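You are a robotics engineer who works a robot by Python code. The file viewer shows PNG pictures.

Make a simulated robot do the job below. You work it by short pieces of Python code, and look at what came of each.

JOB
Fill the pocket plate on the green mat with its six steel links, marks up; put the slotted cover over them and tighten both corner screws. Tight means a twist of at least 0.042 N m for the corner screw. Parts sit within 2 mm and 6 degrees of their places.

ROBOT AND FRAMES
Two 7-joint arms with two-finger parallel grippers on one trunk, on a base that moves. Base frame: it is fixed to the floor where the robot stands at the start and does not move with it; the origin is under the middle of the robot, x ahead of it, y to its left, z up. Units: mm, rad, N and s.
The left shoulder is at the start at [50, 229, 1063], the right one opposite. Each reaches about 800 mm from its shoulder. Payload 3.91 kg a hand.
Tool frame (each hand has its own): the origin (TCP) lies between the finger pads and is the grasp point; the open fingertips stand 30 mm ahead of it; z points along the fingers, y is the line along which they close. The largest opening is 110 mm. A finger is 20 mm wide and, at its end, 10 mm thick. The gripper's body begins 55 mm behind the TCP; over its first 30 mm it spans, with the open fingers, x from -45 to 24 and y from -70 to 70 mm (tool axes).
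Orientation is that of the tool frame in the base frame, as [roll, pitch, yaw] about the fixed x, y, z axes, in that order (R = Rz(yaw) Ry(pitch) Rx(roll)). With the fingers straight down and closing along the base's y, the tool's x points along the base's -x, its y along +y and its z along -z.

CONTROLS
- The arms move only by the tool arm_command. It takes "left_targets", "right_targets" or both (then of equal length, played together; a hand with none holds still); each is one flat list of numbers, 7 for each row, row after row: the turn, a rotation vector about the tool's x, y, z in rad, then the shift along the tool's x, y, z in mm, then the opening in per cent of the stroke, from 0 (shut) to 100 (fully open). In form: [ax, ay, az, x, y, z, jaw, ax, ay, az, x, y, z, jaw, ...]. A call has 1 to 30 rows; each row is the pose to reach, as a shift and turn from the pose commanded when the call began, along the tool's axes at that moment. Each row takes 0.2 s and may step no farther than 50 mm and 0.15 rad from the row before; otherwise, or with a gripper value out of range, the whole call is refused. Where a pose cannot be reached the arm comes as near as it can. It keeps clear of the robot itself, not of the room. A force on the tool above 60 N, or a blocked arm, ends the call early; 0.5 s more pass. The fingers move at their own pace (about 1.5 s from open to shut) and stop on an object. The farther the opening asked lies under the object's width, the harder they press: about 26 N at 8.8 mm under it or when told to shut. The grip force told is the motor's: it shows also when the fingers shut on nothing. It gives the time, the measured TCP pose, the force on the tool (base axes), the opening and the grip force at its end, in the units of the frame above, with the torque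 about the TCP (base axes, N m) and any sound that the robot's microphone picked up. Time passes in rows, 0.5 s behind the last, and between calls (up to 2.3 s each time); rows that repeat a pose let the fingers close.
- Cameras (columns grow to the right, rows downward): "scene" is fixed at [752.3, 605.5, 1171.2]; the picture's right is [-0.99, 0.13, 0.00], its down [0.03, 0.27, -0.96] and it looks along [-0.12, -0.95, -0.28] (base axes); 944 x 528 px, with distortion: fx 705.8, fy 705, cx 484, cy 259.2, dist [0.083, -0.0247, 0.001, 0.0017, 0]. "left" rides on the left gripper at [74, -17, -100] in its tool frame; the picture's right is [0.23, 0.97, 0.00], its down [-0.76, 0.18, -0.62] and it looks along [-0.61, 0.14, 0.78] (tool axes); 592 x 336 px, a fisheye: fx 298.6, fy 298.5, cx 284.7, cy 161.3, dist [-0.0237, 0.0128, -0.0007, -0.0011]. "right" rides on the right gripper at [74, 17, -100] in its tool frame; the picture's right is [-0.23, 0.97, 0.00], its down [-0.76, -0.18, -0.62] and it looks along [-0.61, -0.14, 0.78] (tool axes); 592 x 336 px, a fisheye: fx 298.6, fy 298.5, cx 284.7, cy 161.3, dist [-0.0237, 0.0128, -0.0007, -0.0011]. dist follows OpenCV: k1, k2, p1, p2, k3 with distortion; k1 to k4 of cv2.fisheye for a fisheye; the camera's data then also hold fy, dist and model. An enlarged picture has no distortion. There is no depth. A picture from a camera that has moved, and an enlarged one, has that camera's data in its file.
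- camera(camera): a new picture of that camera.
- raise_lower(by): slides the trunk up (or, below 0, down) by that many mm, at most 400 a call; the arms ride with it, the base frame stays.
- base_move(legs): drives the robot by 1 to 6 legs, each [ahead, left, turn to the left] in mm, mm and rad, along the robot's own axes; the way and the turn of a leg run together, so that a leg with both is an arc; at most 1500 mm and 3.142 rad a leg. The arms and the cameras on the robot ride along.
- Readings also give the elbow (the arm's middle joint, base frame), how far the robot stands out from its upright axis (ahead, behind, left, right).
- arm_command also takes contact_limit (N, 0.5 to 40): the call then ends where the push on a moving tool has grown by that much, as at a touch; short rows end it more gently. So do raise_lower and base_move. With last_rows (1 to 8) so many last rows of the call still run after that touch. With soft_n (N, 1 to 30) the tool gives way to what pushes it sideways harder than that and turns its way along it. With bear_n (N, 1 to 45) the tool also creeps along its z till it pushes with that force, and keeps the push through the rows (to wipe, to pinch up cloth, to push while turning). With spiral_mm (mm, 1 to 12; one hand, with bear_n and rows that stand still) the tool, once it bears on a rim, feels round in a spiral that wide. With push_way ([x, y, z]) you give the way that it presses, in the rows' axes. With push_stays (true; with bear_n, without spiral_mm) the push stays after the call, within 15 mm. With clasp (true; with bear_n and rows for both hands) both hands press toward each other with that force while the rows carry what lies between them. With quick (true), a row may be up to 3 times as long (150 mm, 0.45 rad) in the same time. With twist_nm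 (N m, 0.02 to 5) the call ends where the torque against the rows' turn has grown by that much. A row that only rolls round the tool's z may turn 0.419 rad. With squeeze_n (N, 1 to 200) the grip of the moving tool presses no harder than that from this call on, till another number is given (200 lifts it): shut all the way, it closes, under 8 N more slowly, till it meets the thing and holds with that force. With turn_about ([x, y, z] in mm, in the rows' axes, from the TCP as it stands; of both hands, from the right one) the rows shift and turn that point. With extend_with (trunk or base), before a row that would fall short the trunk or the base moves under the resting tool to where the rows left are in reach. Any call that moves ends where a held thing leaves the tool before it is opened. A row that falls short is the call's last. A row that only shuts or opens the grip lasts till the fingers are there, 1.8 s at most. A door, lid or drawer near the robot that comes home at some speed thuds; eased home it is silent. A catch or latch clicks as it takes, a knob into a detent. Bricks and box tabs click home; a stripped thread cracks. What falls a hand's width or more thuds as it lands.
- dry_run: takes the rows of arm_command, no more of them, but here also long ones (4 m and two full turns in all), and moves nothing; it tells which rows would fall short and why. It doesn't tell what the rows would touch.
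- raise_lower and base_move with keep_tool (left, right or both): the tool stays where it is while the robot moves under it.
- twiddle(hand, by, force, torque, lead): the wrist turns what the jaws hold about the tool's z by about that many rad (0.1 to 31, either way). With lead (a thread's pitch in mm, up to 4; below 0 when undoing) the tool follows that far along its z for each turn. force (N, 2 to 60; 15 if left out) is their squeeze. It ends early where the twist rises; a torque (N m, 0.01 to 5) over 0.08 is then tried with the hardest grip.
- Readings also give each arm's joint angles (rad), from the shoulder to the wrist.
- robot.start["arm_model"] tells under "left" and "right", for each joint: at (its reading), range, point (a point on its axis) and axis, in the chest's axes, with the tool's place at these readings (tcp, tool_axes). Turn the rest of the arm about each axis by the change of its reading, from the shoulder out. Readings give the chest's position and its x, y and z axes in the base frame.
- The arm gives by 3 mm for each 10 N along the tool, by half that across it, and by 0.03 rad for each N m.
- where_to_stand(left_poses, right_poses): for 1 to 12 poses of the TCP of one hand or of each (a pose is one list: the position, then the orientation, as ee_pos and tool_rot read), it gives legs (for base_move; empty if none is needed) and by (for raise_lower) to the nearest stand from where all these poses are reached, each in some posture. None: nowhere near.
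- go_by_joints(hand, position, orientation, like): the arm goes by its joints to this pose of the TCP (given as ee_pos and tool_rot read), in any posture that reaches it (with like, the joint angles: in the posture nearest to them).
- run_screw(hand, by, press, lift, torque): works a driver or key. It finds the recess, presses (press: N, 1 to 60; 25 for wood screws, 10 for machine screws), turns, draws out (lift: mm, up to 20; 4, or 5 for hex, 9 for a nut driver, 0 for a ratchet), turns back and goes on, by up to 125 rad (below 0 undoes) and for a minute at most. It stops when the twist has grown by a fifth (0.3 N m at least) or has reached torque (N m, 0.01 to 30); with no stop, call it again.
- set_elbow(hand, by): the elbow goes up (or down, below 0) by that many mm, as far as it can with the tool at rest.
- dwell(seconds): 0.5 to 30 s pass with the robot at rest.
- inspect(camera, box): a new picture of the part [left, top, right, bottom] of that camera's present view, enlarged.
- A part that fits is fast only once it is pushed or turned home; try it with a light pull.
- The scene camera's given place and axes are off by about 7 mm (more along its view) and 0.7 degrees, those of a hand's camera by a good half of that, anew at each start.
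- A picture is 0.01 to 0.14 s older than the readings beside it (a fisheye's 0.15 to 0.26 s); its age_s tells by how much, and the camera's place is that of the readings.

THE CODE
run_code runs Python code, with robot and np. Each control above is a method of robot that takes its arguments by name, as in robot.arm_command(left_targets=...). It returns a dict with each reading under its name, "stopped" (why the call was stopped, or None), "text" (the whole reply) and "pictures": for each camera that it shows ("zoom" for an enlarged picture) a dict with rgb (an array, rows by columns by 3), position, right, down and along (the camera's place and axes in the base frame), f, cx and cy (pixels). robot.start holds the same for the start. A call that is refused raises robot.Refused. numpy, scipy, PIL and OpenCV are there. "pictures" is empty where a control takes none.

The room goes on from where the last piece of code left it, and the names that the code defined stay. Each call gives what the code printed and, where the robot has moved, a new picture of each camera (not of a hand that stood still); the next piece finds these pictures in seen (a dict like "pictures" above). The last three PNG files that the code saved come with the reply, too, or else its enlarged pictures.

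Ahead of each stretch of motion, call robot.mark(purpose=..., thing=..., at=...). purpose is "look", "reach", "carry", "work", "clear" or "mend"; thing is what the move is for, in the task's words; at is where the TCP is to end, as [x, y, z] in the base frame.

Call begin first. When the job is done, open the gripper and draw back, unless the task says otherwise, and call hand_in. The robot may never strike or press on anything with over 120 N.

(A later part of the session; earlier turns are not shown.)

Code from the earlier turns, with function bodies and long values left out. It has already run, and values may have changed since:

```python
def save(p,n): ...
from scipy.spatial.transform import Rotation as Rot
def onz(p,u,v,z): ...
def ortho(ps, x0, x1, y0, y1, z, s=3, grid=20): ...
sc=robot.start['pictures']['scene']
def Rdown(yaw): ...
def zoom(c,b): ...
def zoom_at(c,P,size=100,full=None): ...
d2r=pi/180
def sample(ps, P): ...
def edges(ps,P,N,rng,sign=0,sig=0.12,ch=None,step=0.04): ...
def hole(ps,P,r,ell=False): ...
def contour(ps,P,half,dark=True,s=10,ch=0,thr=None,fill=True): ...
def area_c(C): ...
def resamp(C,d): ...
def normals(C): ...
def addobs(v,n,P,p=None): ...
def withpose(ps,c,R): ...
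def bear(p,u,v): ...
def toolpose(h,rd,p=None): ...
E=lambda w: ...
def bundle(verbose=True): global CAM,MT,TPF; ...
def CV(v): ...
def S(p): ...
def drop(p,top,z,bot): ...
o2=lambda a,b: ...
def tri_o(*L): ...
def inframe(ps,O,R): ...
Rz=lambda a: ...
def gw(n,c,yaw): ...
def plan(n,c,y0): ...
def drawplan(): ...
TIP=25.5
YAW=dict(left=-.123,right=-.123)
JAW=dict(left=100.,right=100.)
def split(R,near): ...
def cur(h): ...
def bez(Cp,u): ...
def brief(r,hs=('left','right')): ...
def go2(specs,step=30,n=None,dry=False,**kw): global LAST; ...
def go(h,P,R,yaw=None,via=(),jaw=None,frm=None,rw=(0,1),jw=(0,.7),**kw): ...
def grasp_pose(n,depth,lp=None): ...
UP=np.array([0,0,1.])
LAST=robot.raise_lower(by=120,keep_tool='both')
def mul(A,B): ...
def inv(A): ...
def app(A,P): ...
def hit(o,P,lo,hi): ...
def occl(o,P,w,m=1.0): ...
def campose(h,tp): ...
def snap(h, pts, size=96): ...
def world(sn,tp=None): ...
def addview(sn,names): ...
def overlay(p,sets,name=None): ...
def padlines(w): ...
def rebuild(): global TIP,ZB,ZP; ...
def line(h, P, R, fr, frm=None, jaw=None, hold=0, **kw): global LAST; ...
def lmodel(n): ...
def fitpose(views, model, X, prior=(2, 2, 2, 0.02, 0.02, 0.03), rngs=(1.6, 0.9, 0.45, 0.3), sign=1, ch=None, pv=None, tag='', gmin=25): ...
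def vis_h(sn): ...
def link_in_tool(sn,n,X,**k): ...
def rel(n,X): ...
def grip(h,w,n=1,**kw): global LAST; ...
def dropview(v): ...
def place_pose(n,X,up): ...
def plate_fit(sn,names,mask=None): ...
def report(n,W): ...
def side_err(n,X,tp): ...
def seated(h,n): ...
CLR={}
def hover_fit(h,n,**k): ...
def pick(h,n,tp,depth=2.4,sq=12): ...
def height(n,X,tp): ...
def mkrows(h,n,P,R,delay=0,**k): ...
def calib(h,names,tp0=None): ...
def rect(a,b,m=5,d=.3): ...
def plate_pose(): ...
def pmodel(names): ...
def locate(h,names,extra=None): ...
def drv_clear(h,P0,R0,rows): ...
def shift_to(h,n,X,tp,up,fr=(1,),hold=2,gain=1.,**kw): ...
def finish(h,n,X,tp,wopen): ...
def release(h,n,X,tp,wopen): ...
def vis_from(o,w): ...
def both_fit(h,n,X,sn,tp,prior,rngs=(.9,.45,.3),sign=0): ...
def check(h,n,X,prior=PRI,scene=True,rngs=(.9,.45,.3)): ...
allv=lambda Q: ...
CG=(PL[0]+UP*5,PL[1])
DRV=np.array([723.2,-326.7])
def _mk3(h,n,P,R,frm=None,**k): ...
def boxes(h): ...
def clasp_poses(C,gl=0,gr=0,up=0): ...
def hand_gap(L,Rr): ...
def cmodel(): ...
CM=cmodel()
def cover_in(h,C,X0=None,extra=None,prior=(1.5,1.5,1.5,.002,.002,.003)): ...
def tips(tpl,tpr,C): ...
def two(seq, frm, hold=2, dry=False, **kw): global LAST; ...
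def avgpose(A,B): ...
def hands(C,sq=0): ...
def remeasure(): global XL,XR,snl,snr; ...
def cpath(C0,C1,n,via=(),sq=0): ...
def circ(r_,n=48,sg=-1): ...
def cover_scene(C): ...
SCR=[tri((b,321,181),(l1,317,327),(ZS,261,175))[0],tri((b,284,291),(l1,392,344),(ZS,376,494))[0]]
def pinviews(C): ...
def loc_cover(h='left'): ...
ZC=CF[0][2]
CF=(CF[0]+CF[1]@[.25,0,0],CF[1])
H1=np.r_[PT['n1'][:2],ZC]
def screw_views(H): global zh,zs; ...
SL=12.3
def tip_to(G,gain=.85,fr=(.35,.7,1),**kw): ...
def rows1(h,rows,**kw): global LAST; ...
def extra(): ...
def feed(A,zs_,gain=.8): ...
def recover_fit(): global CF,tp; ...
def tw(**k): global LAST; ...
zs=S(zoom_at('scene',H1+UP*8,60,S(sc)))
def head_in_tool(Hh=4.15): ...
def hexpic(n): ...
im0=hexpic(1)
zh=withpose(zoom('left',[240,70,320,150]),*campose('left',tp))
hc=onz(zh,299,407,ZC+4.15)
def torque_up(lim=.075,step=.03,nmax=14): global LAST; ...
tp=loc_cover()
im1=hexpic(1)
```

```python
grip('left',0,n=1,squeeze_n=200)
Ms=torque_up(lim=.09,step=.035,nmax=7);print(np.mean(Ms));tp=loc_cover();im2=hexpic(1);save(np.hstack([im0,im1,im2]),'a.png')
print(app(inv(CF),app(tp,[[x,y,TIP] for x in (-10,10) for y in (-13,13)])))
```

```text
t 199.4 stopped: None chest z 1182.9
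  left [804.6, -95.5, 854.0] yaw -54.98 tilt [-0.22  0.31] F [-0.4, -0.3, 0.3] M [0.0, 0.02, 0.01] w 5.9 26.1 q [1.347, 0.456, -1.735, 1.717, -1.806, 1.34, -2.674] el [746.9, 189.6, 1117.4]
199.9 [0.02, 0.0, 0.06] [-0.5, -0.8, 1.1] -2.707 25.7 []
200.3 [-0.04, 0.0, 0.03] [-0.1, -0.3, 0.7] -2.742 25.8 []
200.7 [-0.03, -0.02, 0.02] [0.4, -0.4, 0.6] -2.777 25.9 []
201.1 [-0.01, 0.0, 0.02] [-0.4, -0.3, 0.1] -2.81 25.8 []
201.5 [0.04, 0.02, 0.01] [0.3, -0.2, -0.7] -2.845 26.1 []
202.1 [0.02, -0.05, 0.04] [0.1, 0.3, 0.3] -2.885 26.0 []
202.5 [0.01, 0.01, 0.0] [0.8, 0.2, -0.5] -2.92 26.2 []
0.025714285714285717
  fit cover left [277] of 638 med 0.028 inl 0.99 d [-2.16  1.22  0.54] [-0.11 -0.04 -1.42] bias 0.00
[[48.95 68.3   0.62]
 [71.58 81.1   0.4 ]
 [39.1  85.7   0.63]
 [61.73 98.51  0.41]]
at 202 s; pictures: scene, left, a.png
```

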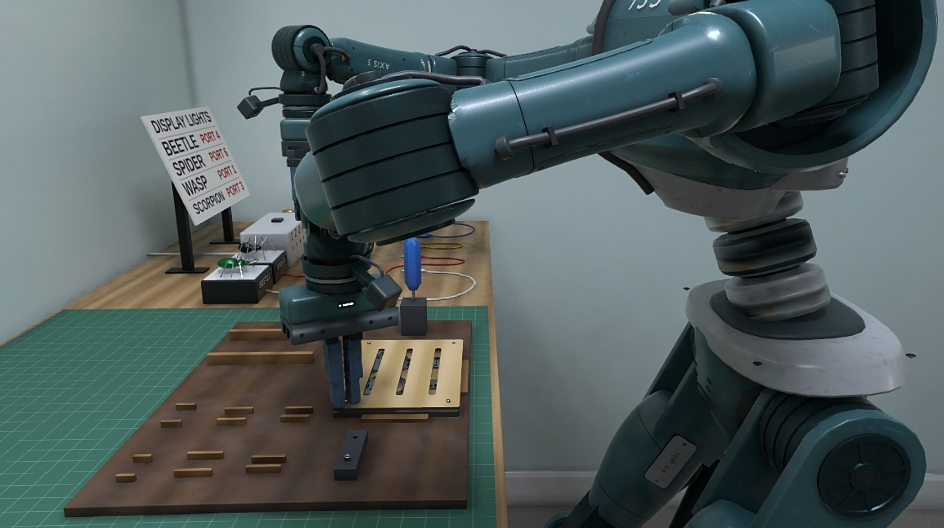

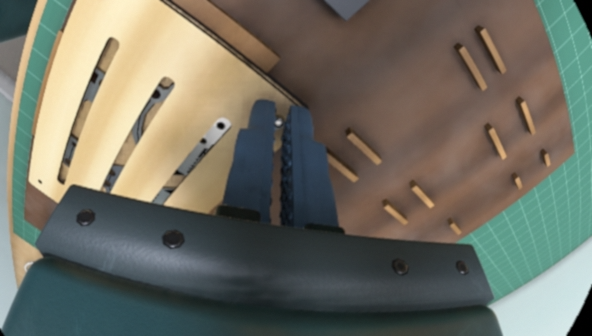

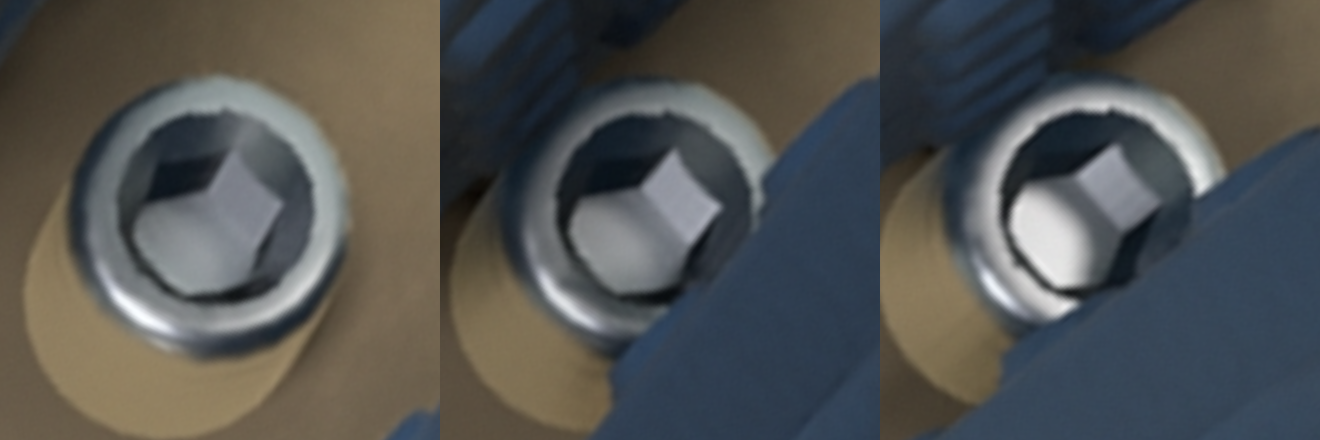

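```python
robot.mark(purpose='clear',thing='corner screw',at=cur('left')[0].tolist())
grip('left',14.5,n=2)
CF=mul(cur('left'),mul(inv(tp),CF))
def recover_fit(h='left',loc=True):
    global CF,tp
    ps=S([zoom('scene',[325,335,475,418])]);o=ps[0]['position']
    def vis(Q):
        ok=np.ones(len(Q),bool)
        for k in ('left','right'):
            t=inv(cur(k));ok&=~occl(app(t,o),app(t,Q),LAST[k+'_grip_width'],2)
        return ok
    for pr,rg in (((1.5,1.5,.03,.0003,.0003,.01),(2.2,1.2)),((.5,.5,.03,.0003,.0003,.006),(.8,.5,.4))):
        CF=fitpose([(ps,vis)],CM,(np.r_[CF[0][:2],ZC],Rz(Rot.from_matrix(CF[1]).as_rotvec()[2])),prior=pr,rngs=rg,tag='cover',gmin=60,pv=np.zeros(3))
    d=mul(inv(CG),CF);print('cover vs first plate place',d[0],Rot.from_matrix(d[1]).as_rotvec()/d2r,'at screws',(app(d,[[55,83,0],[-55,-83,0]])-[[55,83,0],[-55,-83,0]])[:,:2].ravel())
    overlay(ps[0],[(app(CF,CM[0]),(255,0,0))],'c.png')
    if loc:tp=loc_cover(h)
recover_fit()
save(zoom('right',[150,140,290,260]),'a.png')
```

```text
t 203.2 stopped: None chest z 1183.0
  left [803.3, -96.1, 853.5] yaw -69.25 tilt [-0.14  0.53] F [0.1, -0.5, -0.2] M [-0.04, 0.02, -0.02] w 14.8 0.1 q [1.361, 0.454, -1.751, 1.716, -1.794, 1.332, -2.92] el [749.1, 188.9, 1118.2]
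  fit cover [139] of 638 med 0.037 inl 0.84 d [-0.43 -1.85 -0.  ] [0.01 0.01 1.48] bias 0.02
  fit cover [125] of 638 med 0.024 inl 1.00 d [ 0.08 -0.   -0.  ] [0.01 0.   0.04] bias 0.02
cover vs first plate place [-6.09 -0.25  0.54] [0.01 0.   0.09] at screws [-6.22 -0.16 -5.95 -0.34]
  fit cover left [84] of 638 med 0.009 inl 0.92 d [ 0.06  0.26 -0.26] [-0.01 -0.03 -0.1 ] bias -0.00
at 203 s; pictures: scene, left, c.png, a.png
```

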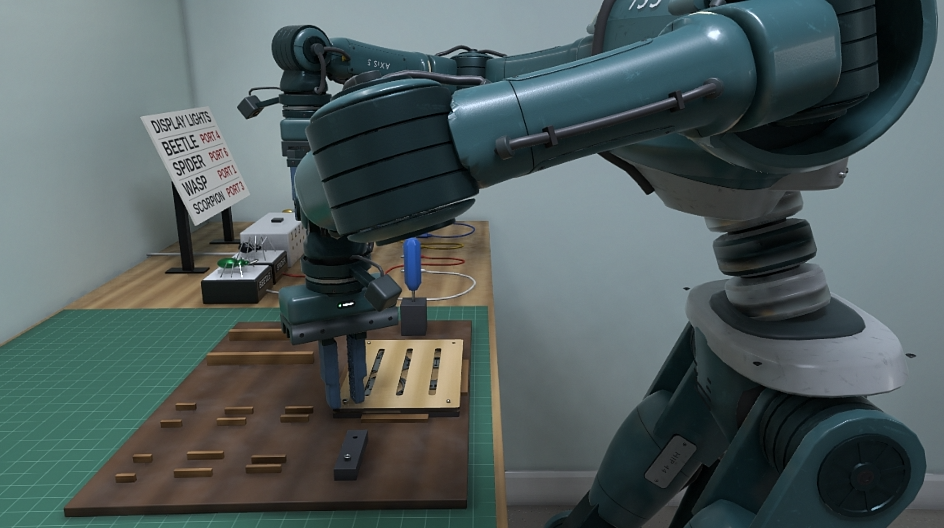

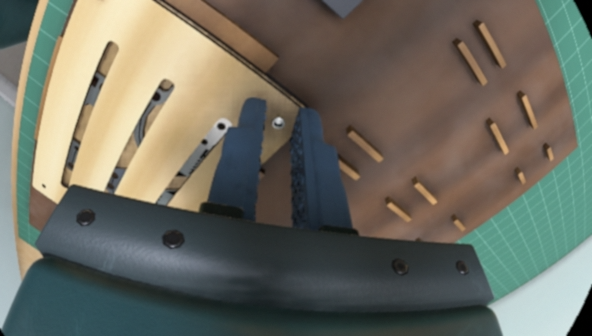

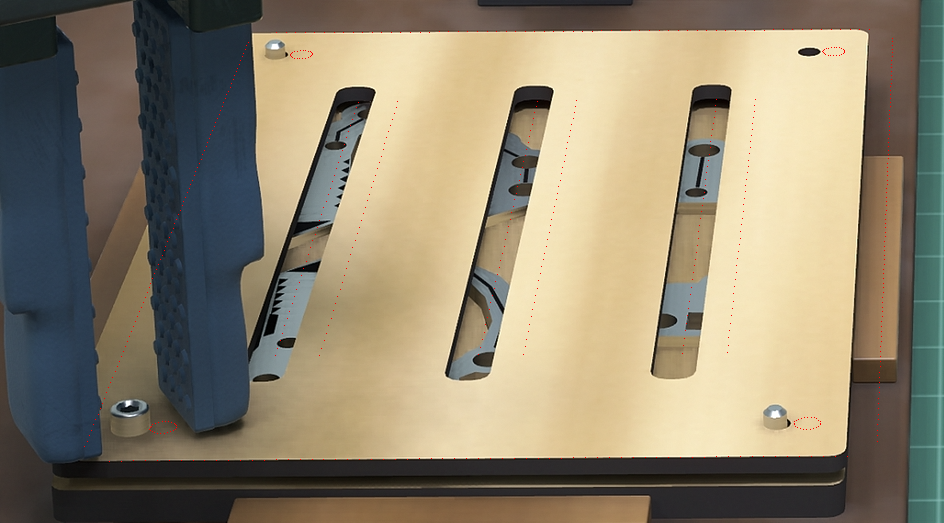

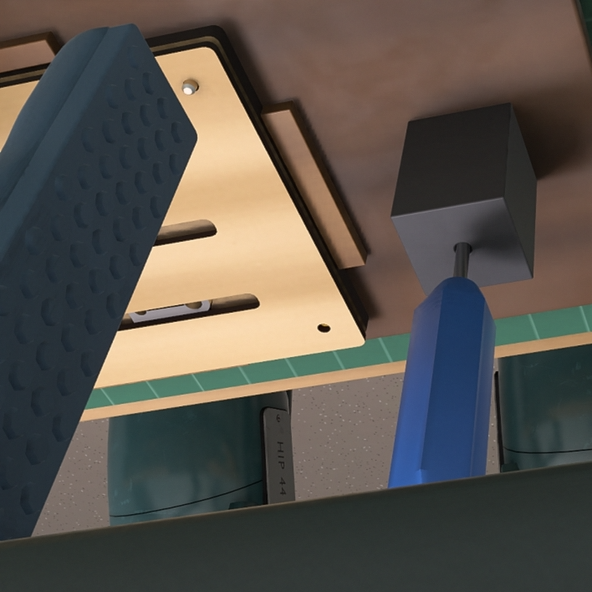

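```python
CF=mul(CG,(np.array([-.97,-.49,.54]),np.eye(3)));recover_fit()
P=SCR[1]+UP*(TIP+7);tr=cur('right');PR=np.r_[DRV,948.7+TIP+10]
sp=dict(left=dict(P=P,R=Rdown(85*d2r),yaw=85*d2r,via=[tp[0]+UP*55,P+UP*35],rw=(.07,.95),frm=tp),right=dict(P=PR,R=Rdown(-183*d2r),yaw=-183*d2r,via=[PR+UP*30],jaw=36,delay=10))
go2(sp,dry=True);print(CLR)
```

```text
fit cover [460] of 638 med 0.014 inl 0.95 d [0.02 0.27 0.01] [0.01 0.   0.06] bias 0.03
  fit cover [457] of 638 med 0.013 inl 0.99 d [-0. -0.  0.] [ 0.01 -0.    0.  ] bias 0.03
cover vs first plate place [-0.95 -0.22  0.54] [ 0.01 -0.    0.07] at screws [-1.05 -0.16 -0.86 -0.28]
  fit cover left [281] of 638 med 0.014 inl 0.98 d [-1.78 -0.   -0.94] [ 0.01  0.06 -0.09] bias 0.00
Traceback (most recent call last):
  File "code91", line 4, in <module>
    go2(sp,dry=True);print(CLR)
    ~~~^^^^^^^^^^^^^
  File "code20", line 30, in go2
    o={h:mkrows(h,m,**s) for h,s in specs.items()}
         ~~~~~~^^^^^^^^^
  File "code39", line 3, in mkrows
    j0=JAW[h];rows,*o=_mk3(h,max(n-delay,3),P,R,**k)
                      ~~~~^^^^^^^^^^^^^^^^^^^^^^^^^^
  File "code65", line 4, in _mk3
    if dp<=50 and dr<=.15:assert CLR[h]>min(8,drv_clear(h,*frm,np.zeros((1,7)))-.3),('driver',CLR)
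                                 ^^^^^^^^^^^^^^^^^^^^^^^^^^^^^^^^^^^^^^^^^^^^^^^^^^
AssertionError: ('driver', {'right': np.float64(-4.0276026063596575), 'left': np.float64(167.2987058705434)})
at 203 s; pictures: c.png
```

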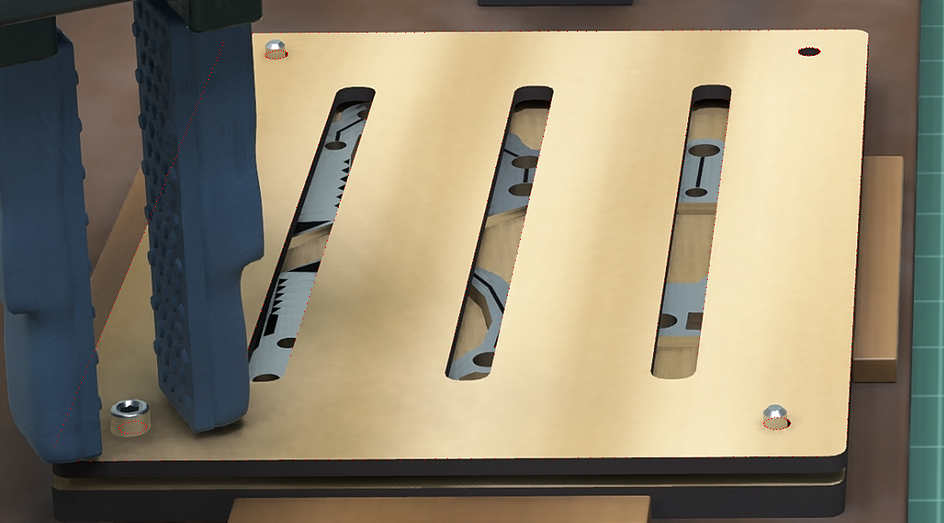

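```python
DR0=DRV.copy();DRV=None
robot.mark(purpose='reach',thing='second corner screw and the driver',at=(SCR[1]+UP*(TIP-2.6)).tolist())
go2(sp)
tr=loc_cover('right');print(tr[0],cur('right')[0])
zr=withpose(zoom_at('right',np.r_[DR0,925],120),*campose('right',tr));zd=S(zoom('scene',[355,225,475,345]))
save(np.hstack([overlay(zr,[(np.r_[DR0,948.7]+circ(7.5)[0],(255,0,0))]),ortho([zr],DR0[0]-18.5,DR0[0]+18.501,DR0[1]-18.5,DR0[1]+18.501,941,16,0)]),'a.png');overlay(zd,[(np.c_[np.tile(DR0,(14,1)),np.arange(820,960,10)],(255,0,0))],'b.png')
sn=snap('left',SCR[1][None]);zl=withpose(zoom('left',[240,70,320,150]),*campose('left',sn['tp']));overlay(zl,[(SCR[1]+circ(3.1)[0],(255,0,0))],'c.png')
```

```text
t 209.7 stopped: None chest z 1182.9
  left [798.5, 17.3, 864.4] yaw 84.89 tilt [-0.01 -0.09] F [-0.4, 0.3, 1.4] M [0.05, 0.01, 0.0] w 14.8 0.1 q [1.223, 0.827, -1.573, 1.944, -1.888, 1.419, -0.394] el [690.9, 292.6, 1106.0]
  right [725.6, -326.2, 986.2] yaw -182.86 tilt [ 0.03 -0.06] F [-1.0, -0.7, 0.1] M [0.02, 0.0, -0.01] w 35.0 0.0 q [1.286, 0.829, -1.267, 2.138, -1.684, 1.749, 1.197] el [587.0, -586.9, 1125.4]
  fit cover right [529] of 638 med 0.027 inl 0.99 d [-0.66  0.36 -0.78] [-0.02 -0.02 -0.01] bias 0.02
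[ 725.46 -327.74  987.13] [ 725.6 -326.2  986.2]
at 210 s; pictures: scene, right, left, a.png, b.png, c.png
```

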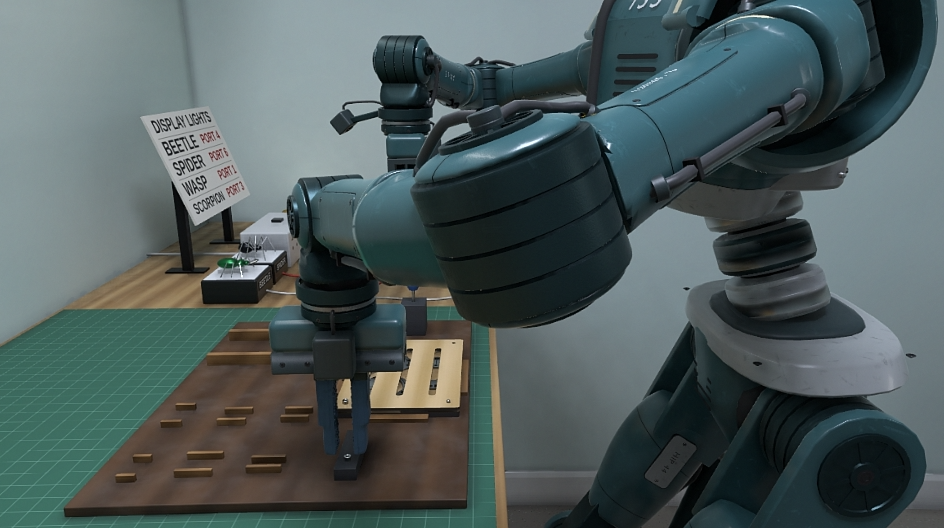

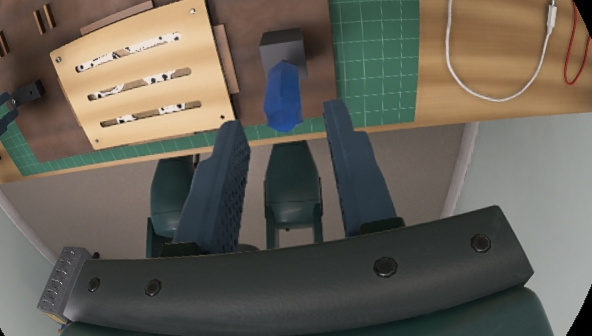

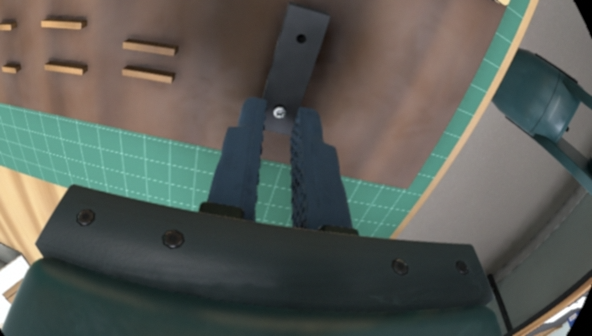

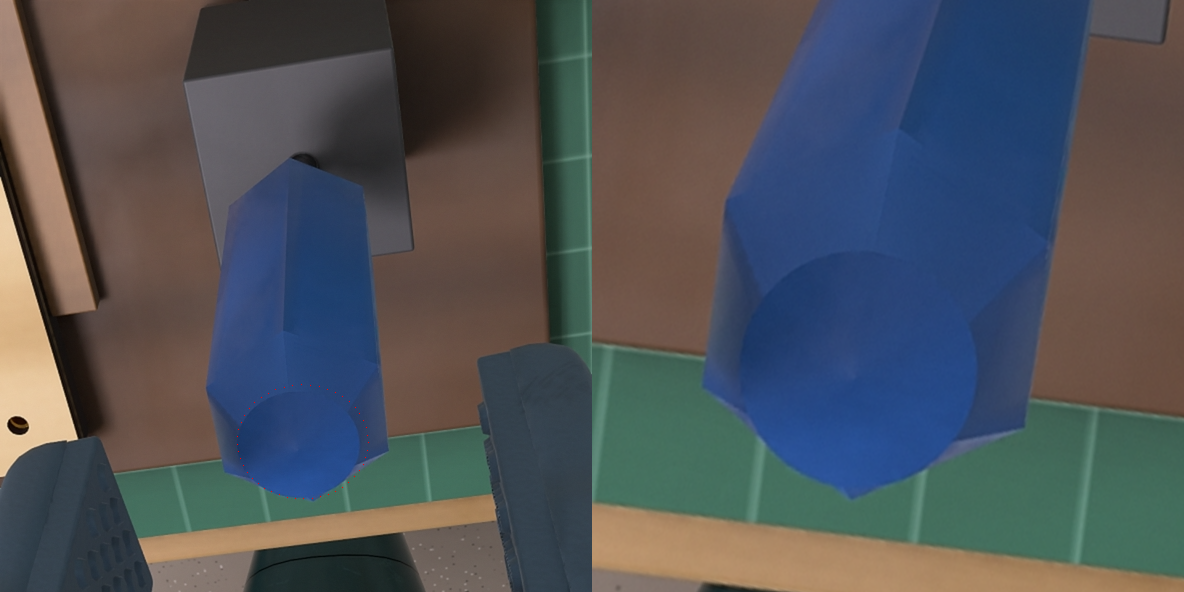

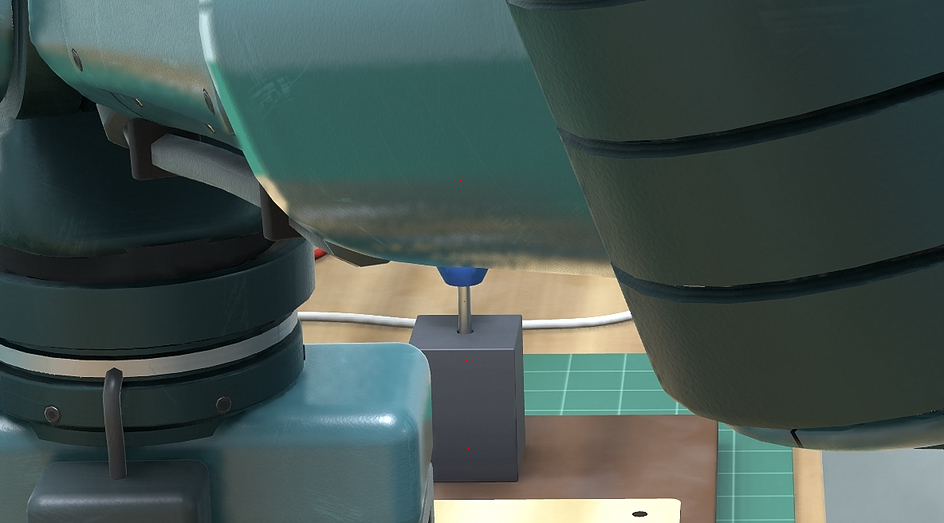

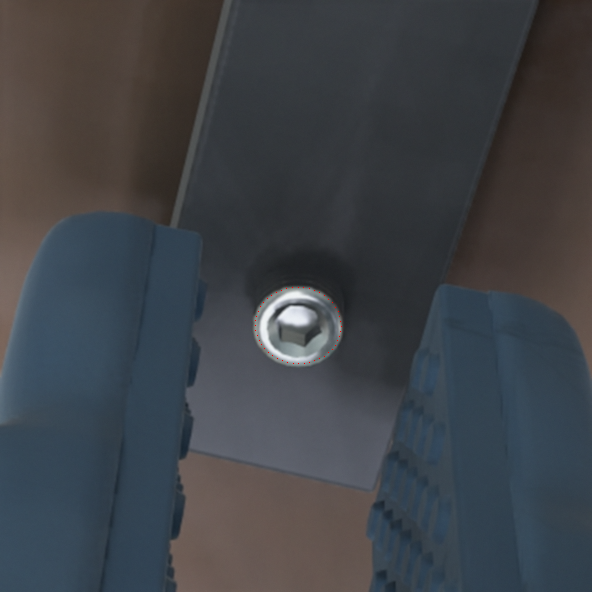

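```python
DR=np.array([723.1,-326.0]);DG=(np.r_[DR,914.],Rdown(-187.4*d2r))
tp=sn['tp'];hc=onz(zl,298,326,SCR[1][2]);PLf=hc+UP*(TIP-2.7)
seq=[]
for u,a_,ul in [(.03,.4,0),(.12,.8,.1),(.28,1,.3),(.5,1,.55),(.72,1,.78),(.89,1,.92),(.98,1,1),(1,1,1)]:
    pr=np.r_[tr[0][:2]+(DG[0]-tr[0])[:2]*a_*.85,tr[0][2]+(DG[0]-tr[0])[2]*u];Rr_=E(Rot.from_matrix(DG[1]@tr[1].T).as_rotvec()*a_)@tr[1]
    pl=np.r_[tp[0][:2]+(PLf-tp[0])[:2]*a_*.85,tp[0][2]+(PLf-tp[0])[2]*ul]
    seq.append(((pl,tp[1]),(pr,Rr_)))
two(seq,(tp,tr),hold=2);YAW['right']=-187.4*d2r
tr=loc_cover('right');print(tr[0]-DG[0],Rot.from_matrix(tr[1]@DG[1].T).as_rotvec()/d2r)
sn=snap('left',SCR[1][None]);tp=sn['tp'];print(app(inv(tp),SCR[1])-[0,0,TIP])
zl=withpose(zoom('left',[240,80,320,160]),*MT['left']);overlay(zl,[(circ(3.2)[0]+[0,0,TIP-2.9],(255,0,0))],'a.png')
zs=S(zoom_at('scene',SCR[1],70,S(sc)));overlay(zs,[(app(tp,padlines(14.8)),(255,0,0)),(SCR[1]+circ(3.1)[0],(0,255,0))],'b.png')
```

```text
t 211.8 stopped: None chest z 1182.9
  left [796.8, 15.4, 855.8] yaw 84.89 tilt [-0.01 -0.09] F [0.4, -0.6, -0.4] M [0.0, -0.02, -0.01] w 14.8 0.2 q [1.206, 0.817, -1.581, 1.929, -1.906, 1.403, -0.394] el [687.7, 290.0, 1104.8]
  right [723.1, -325.6, 914.0] yaw -187.16 tilt [-0.1  -0.05] F [-0.1, -0.2, 0.1] M [0.01, -0.04, -0.02] w 35.0 0.2 q [1.143, 0.831, -1.358, 2.108, -1.871, 1.623, 1.243] el [575.0, -585.0, 1093.4]
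['left_mean force: [0.08, -0.27, 0.31]', 'right_mean force: [-0.09, -0.2, -0.05]']
  fit cover right [482] of 638 med 0.021 inl 0.99 d [-0.14  0.47  0.01] [-0.04 -0.07 -0.02] bias 0.03
[ 0.09 -0.71 -0.37] [-0.01  0.07  0.19]
[-1.16  0.04 -2.29]
at 212 s; pictures: scene, right, left, a.png, b.png
```

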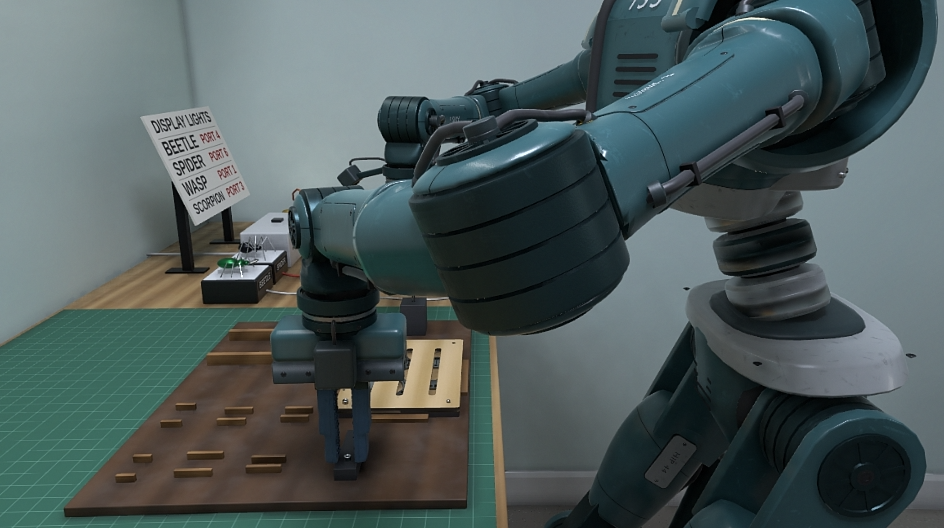

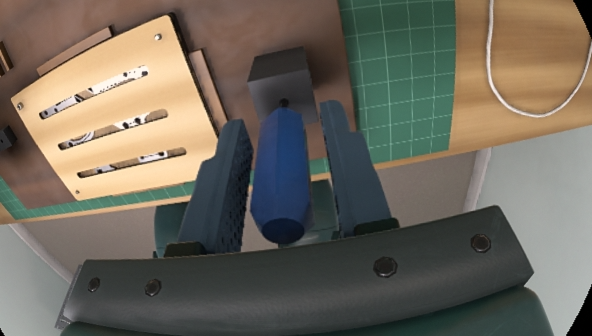

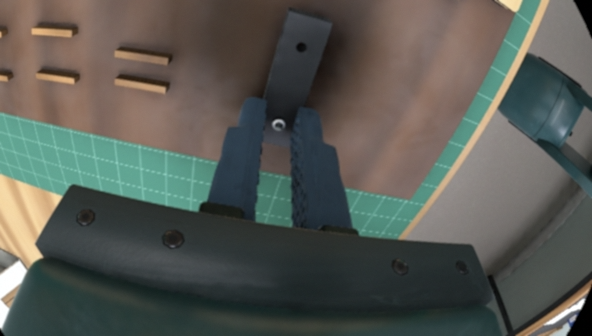

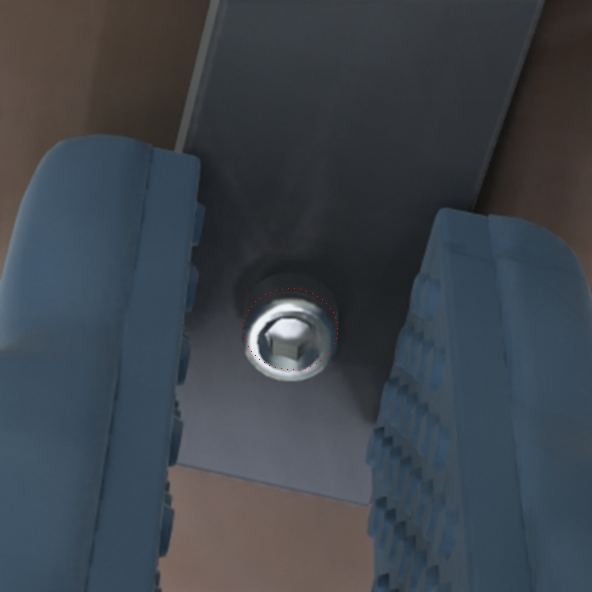

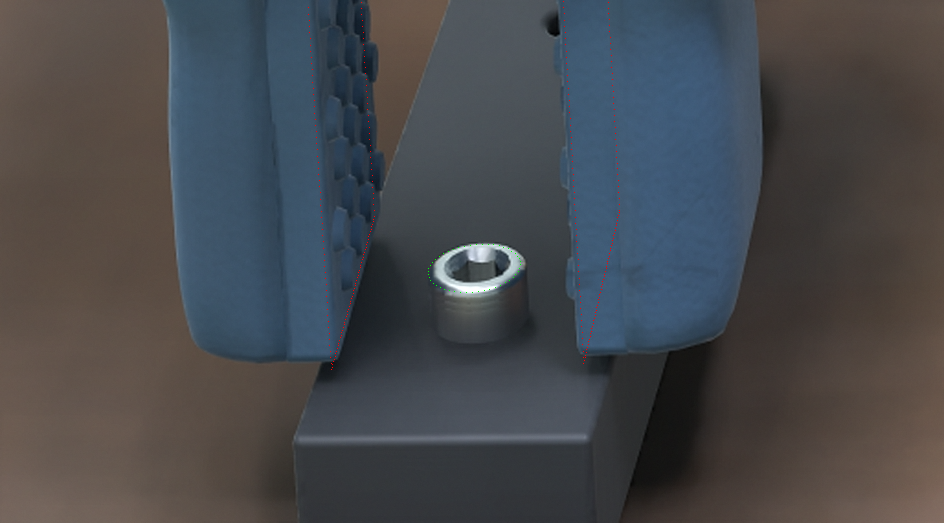

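```python
jl,jr=JAW['left'],JAW['right']
LAST=robot.arm_command(left_targets=[0,0,0,-.8,0,.9,jl]+[0,0,0,-.8,0,.9,1.5]*3,right_targets=[0,0,0,0,-.4,0,jr]+[0,0,0,0,-.4,0,0]*3,squeeze_n=200);JAW.update(left=1.5,right=0);brief(LAST)
tr=loc_cover('right');print(tr[0]-DG[0]);DHOME=tr
sn=snap('left',SCR[1][None]);tp=sn['tp'];print(app(inv(tp),SCR[1])-[0,0,TIP])
zl=withpose(zoom('left',[240,80,320,160]),*MT['left']);zr=withpose(zoom('right',[200,80,370,250]),*MT['right'])
save(np.hstack([overlay(zl,[(circ(3.2)[0]+[0,0,TIP-2.9],(255,0,0))]),overlay(zr,[(circ(7.2)[0]+[0,0,tr[0][2]-948.7],(255,0,0)),(circ(2.6)[0]+[0,0,tr[0][2]-859.8],(255,0,0))])]),'a.png')
zs=S(zoom_at('scene',SCR[1],70,S(sc)));overlay(zs,[(app(tp,padlines(LAST['left_grip_width'])),(255,0,0)),(SCR[1]+circ(3.1)[0],(0,255,0))],'b.png')
```

```text
t 213.1 stopped: None chest z 1182.9
  left [796.9, 15.7, 854.6] yaw 84.89 tilt [-0.01 -0.09] F [-0.4, 0.5, 0.5] M [0.01, -0.03, 0.0] w 5.9 26.1 q [1.204, 0.819, -1.581, 1.929, -1.908, 1.401, -0.396] el [691.1, 289.6, 1101.3]
  right [723.1, -325.5, 914.2] yaw -187.51 tilt [-0.05 -0.11] F [0.6, 0.3, -0.2] M [-0.02, -0.01, 0.01] w 19.6 25.8 q [1.143, 0.831, -1.358, 2.11, -1.871, 1.623, 1.248] el [575.0, -585.0, 1093.4]
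  fit cover right [495] of 638 med 0.020 inl 1.00 d [-0.25  0.22  0.39] [ 0.02  0.04 -0.04] bias 0.02
[-0.08 -0.48 -0.26]
[-0.8  -0.07 -3.41]
at 213 s; pictures: scene, right, left, a.png, b.png
```

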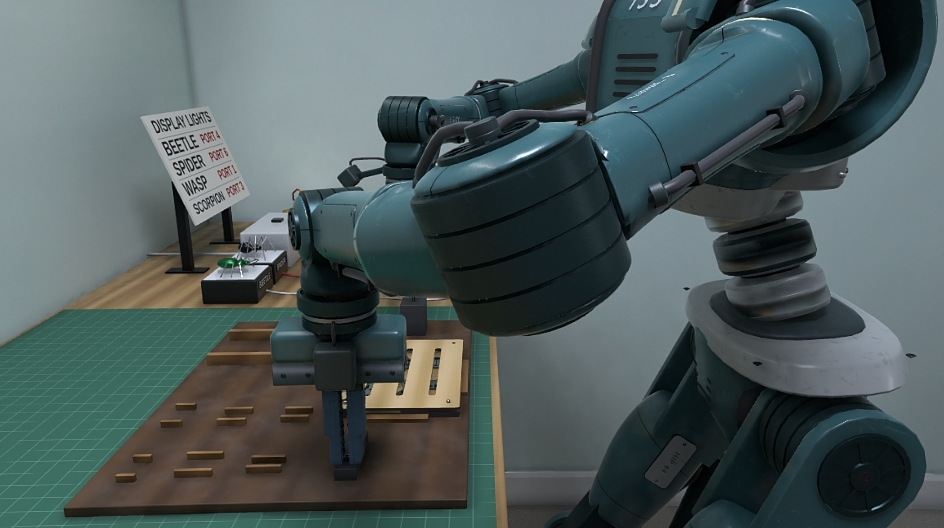

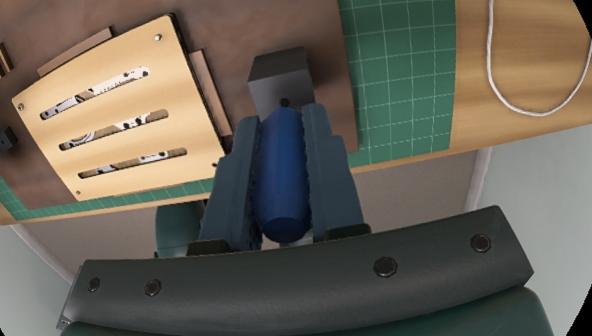

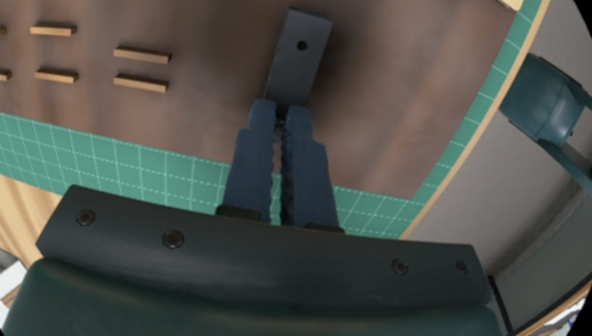

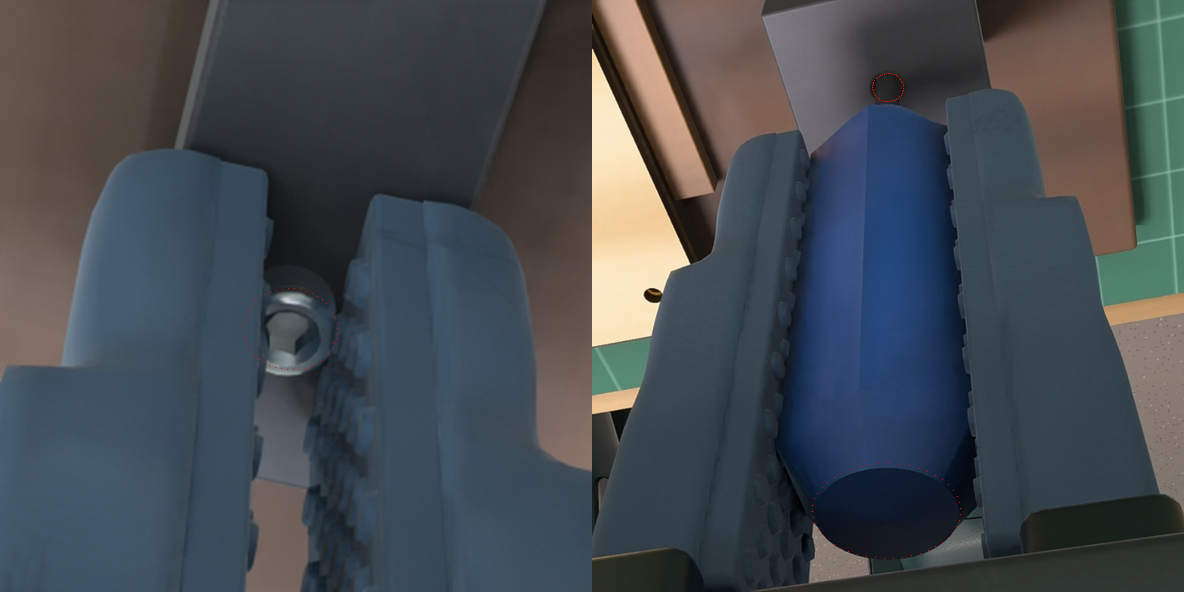

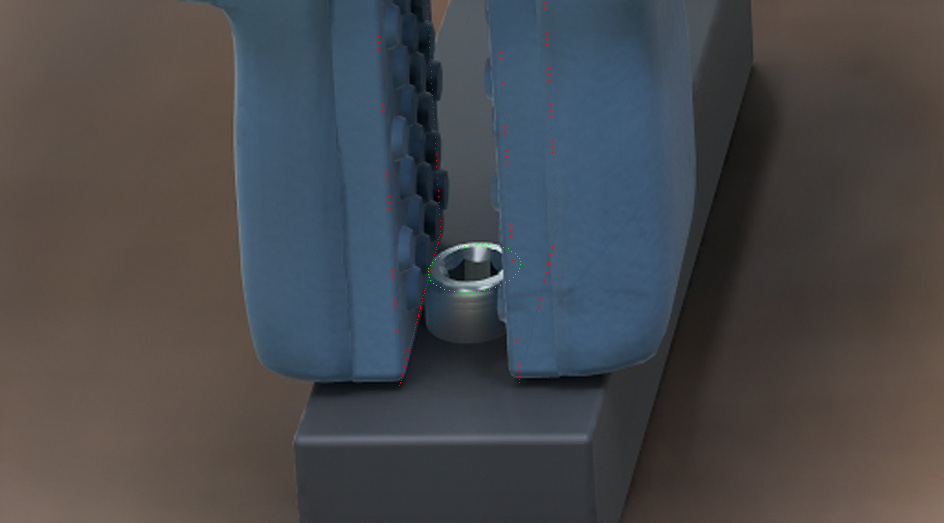

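```python
dz=TIP-3.0;stip=np.array([-.3,0,dz+SL]);H2=app(CF,[-55,-83.08,0]);A2=H2+[.15,0,0]
tp=(SCR[1]+[.2,-.3,dz],tp[1]);P=A2+UP*(TIP+15)+[0,.5,0]
def ease(n,m=3):
    k=np.arange(n)+.5;m=min(m,n/2);w=np.minimum(1,np.minimum(k,n-k)/m);return np.cumsum(w)/w.sum()
def along(pts,u):
    L=np.r_[0,np.cumsum(np.linalg.norm(np.diff(pts,axis=0),axis=1)+1e-9)];return np.stack([np.interp(u*L[-1],L,pts[:,i]) for i in range(3)],1)
uu=np.linspace(0,1,100)
pr=along(np.r_[[tr[0]],bez([tr[0]+UP*52,tr[0]+UP*85,[815,-430,1000]],uu)],ease(14,5));pr=np.r_[pr,np.tile(pr[-1],(6,1))]
pl=along(np.r_[[tp[0]],bez([tp[0]+UP*12,tp[0]+UP*55,P+UP*45,P],uu)],ease(18,5));pl=np.r_[[tp[0]]*2,pl]
robot.mark(purpose='carry',thing='second corner screw',at=(H2+UP*(TIP+4)).tolist())
two([((a_,Rdown(85*d2r)),(b_,tr[1])) for a_,b_ in zip(pl,pr)],(tp,tr),hold=2)
tp=loc_cover();print(app(tp,stip)-A2);screw_views(H2)
tr=cur('right');zd=S(zoom_at('scene',tr[0]-UP*65,130,S(sc)));overlay(zd,[(app(tr,np.c_[np.zeros((12,2)),np.arange(0,120,10)]),(255,0,0))],'c.png')
```

```text
t 217.6 stopped: None chest z 1182.6
  left [674.9, -246.6, 866.9] yaw 84.89 tilt [-0.01 -0.09] F [0.1, 0.2, 0.4] M [0.01, -0.04, 0.01] w 5.9 25.8 q [1.187, -0.012, -1.625, 1.691, -1.958, 1.573, 0.176] el [736.3, 49.9, 1066.0]
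  right [814.8, -428.8, 1000.1] yaw -187.51 tilt [ 0.02 -0.12] F [-0.8, -0.3, -0.7] M [-0.01, 0.0, -0.01] w 19.6 26.2 q [1.34, 0.888, -1.237, 1.73, -1.691, 1.745, 0.815] el [573.1, -599.8, 1140.6]
['left_mean force: [0.1, -0.22, -0.21]', 'right_mean force: [0.0, 0.21, -0.28]']
  fit cover left [198] of 638 med 0.018 inl 0.98 d [ 0.69 -0.3  -0.08] [-0.06 -0.04 -0.03] bias -0.00
[-0.42  1.92  4.98]
at 218 s; pictures: scene, right, left, a.png, b.png, c.png
```

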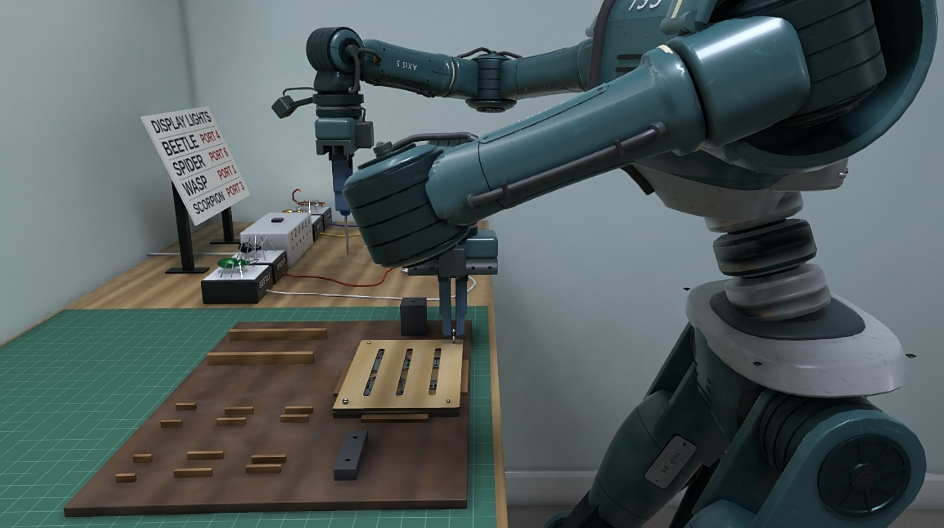

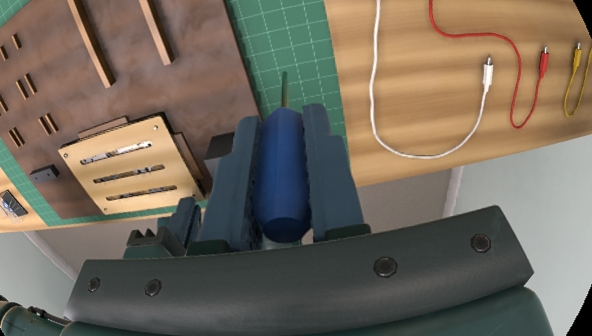

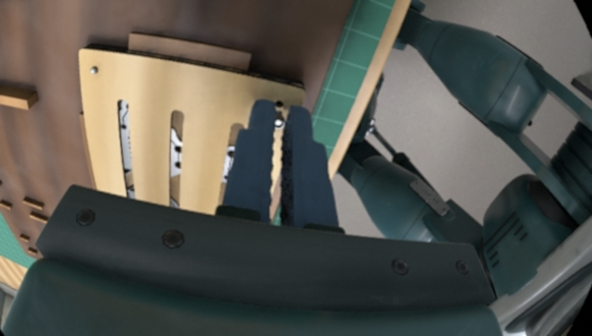

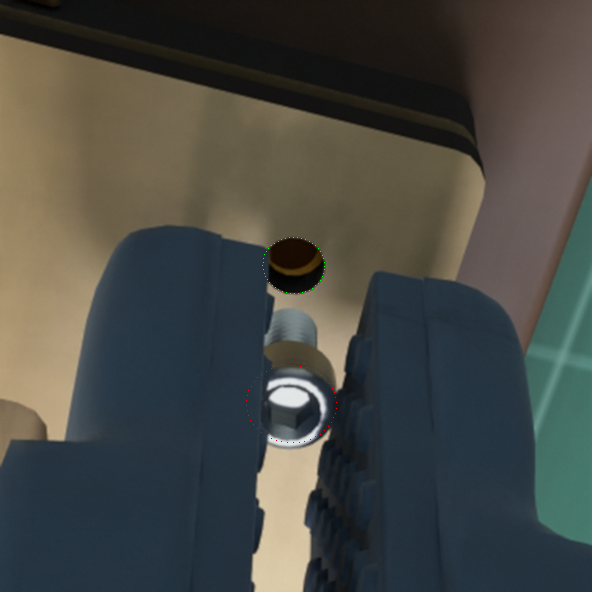

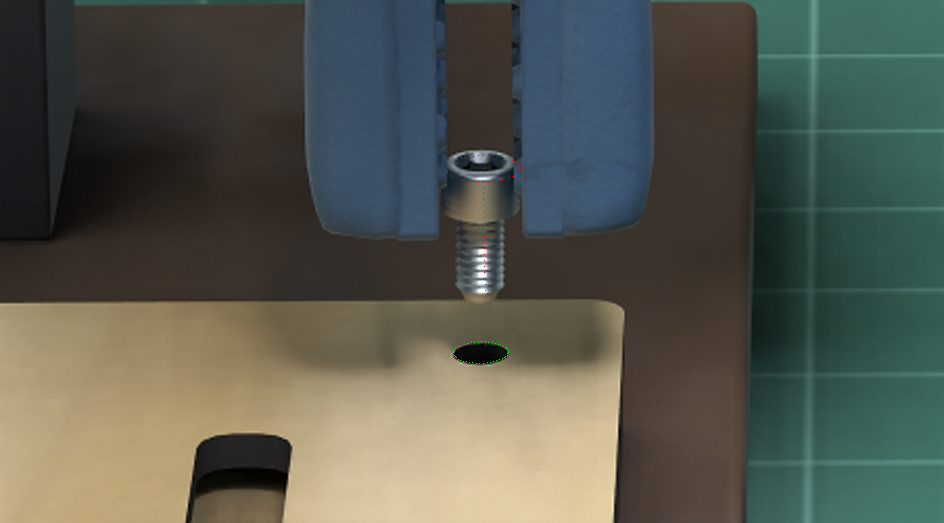

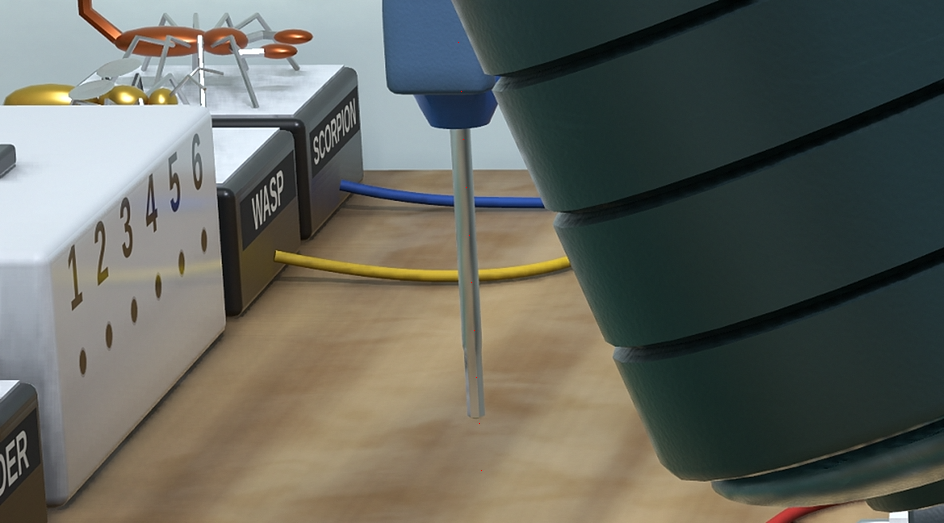

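```python
stip=np.array([-.2,-.2,dz-.15+SL])
tip_to(A2+UP*.3,gain=.9)
tp=loc_cover();e_=app(tp,stip)-A2;print(e_);screw_views(H2)
```

```text
asked [ 0.21 -1.62 -4.83]
t 218.7 stopped: None chest z 1182.6
  left [675.8, -248.3, 863.4] yaw 84.89 tilt [-0.01 -0.09] F [0.4, -0.1, -0.4] M [0.01, 0.01, 0.01] w 5.9 25.9 q [1.18, -0.019, -1.632, 1.676, -1.967, 1.564, 0.173] el [733.5, 46.4, 1064.3]
  fit cover left [179] of 638 med 0.025 inl 0.98 d [-0.12  0.52 -0.22] [-0.09 -0.03 -0.06] bias -0.00
[ 0.33 -0.61  0.7 ]
at 219 s; pictures: scene, left, a.png, b.png
```

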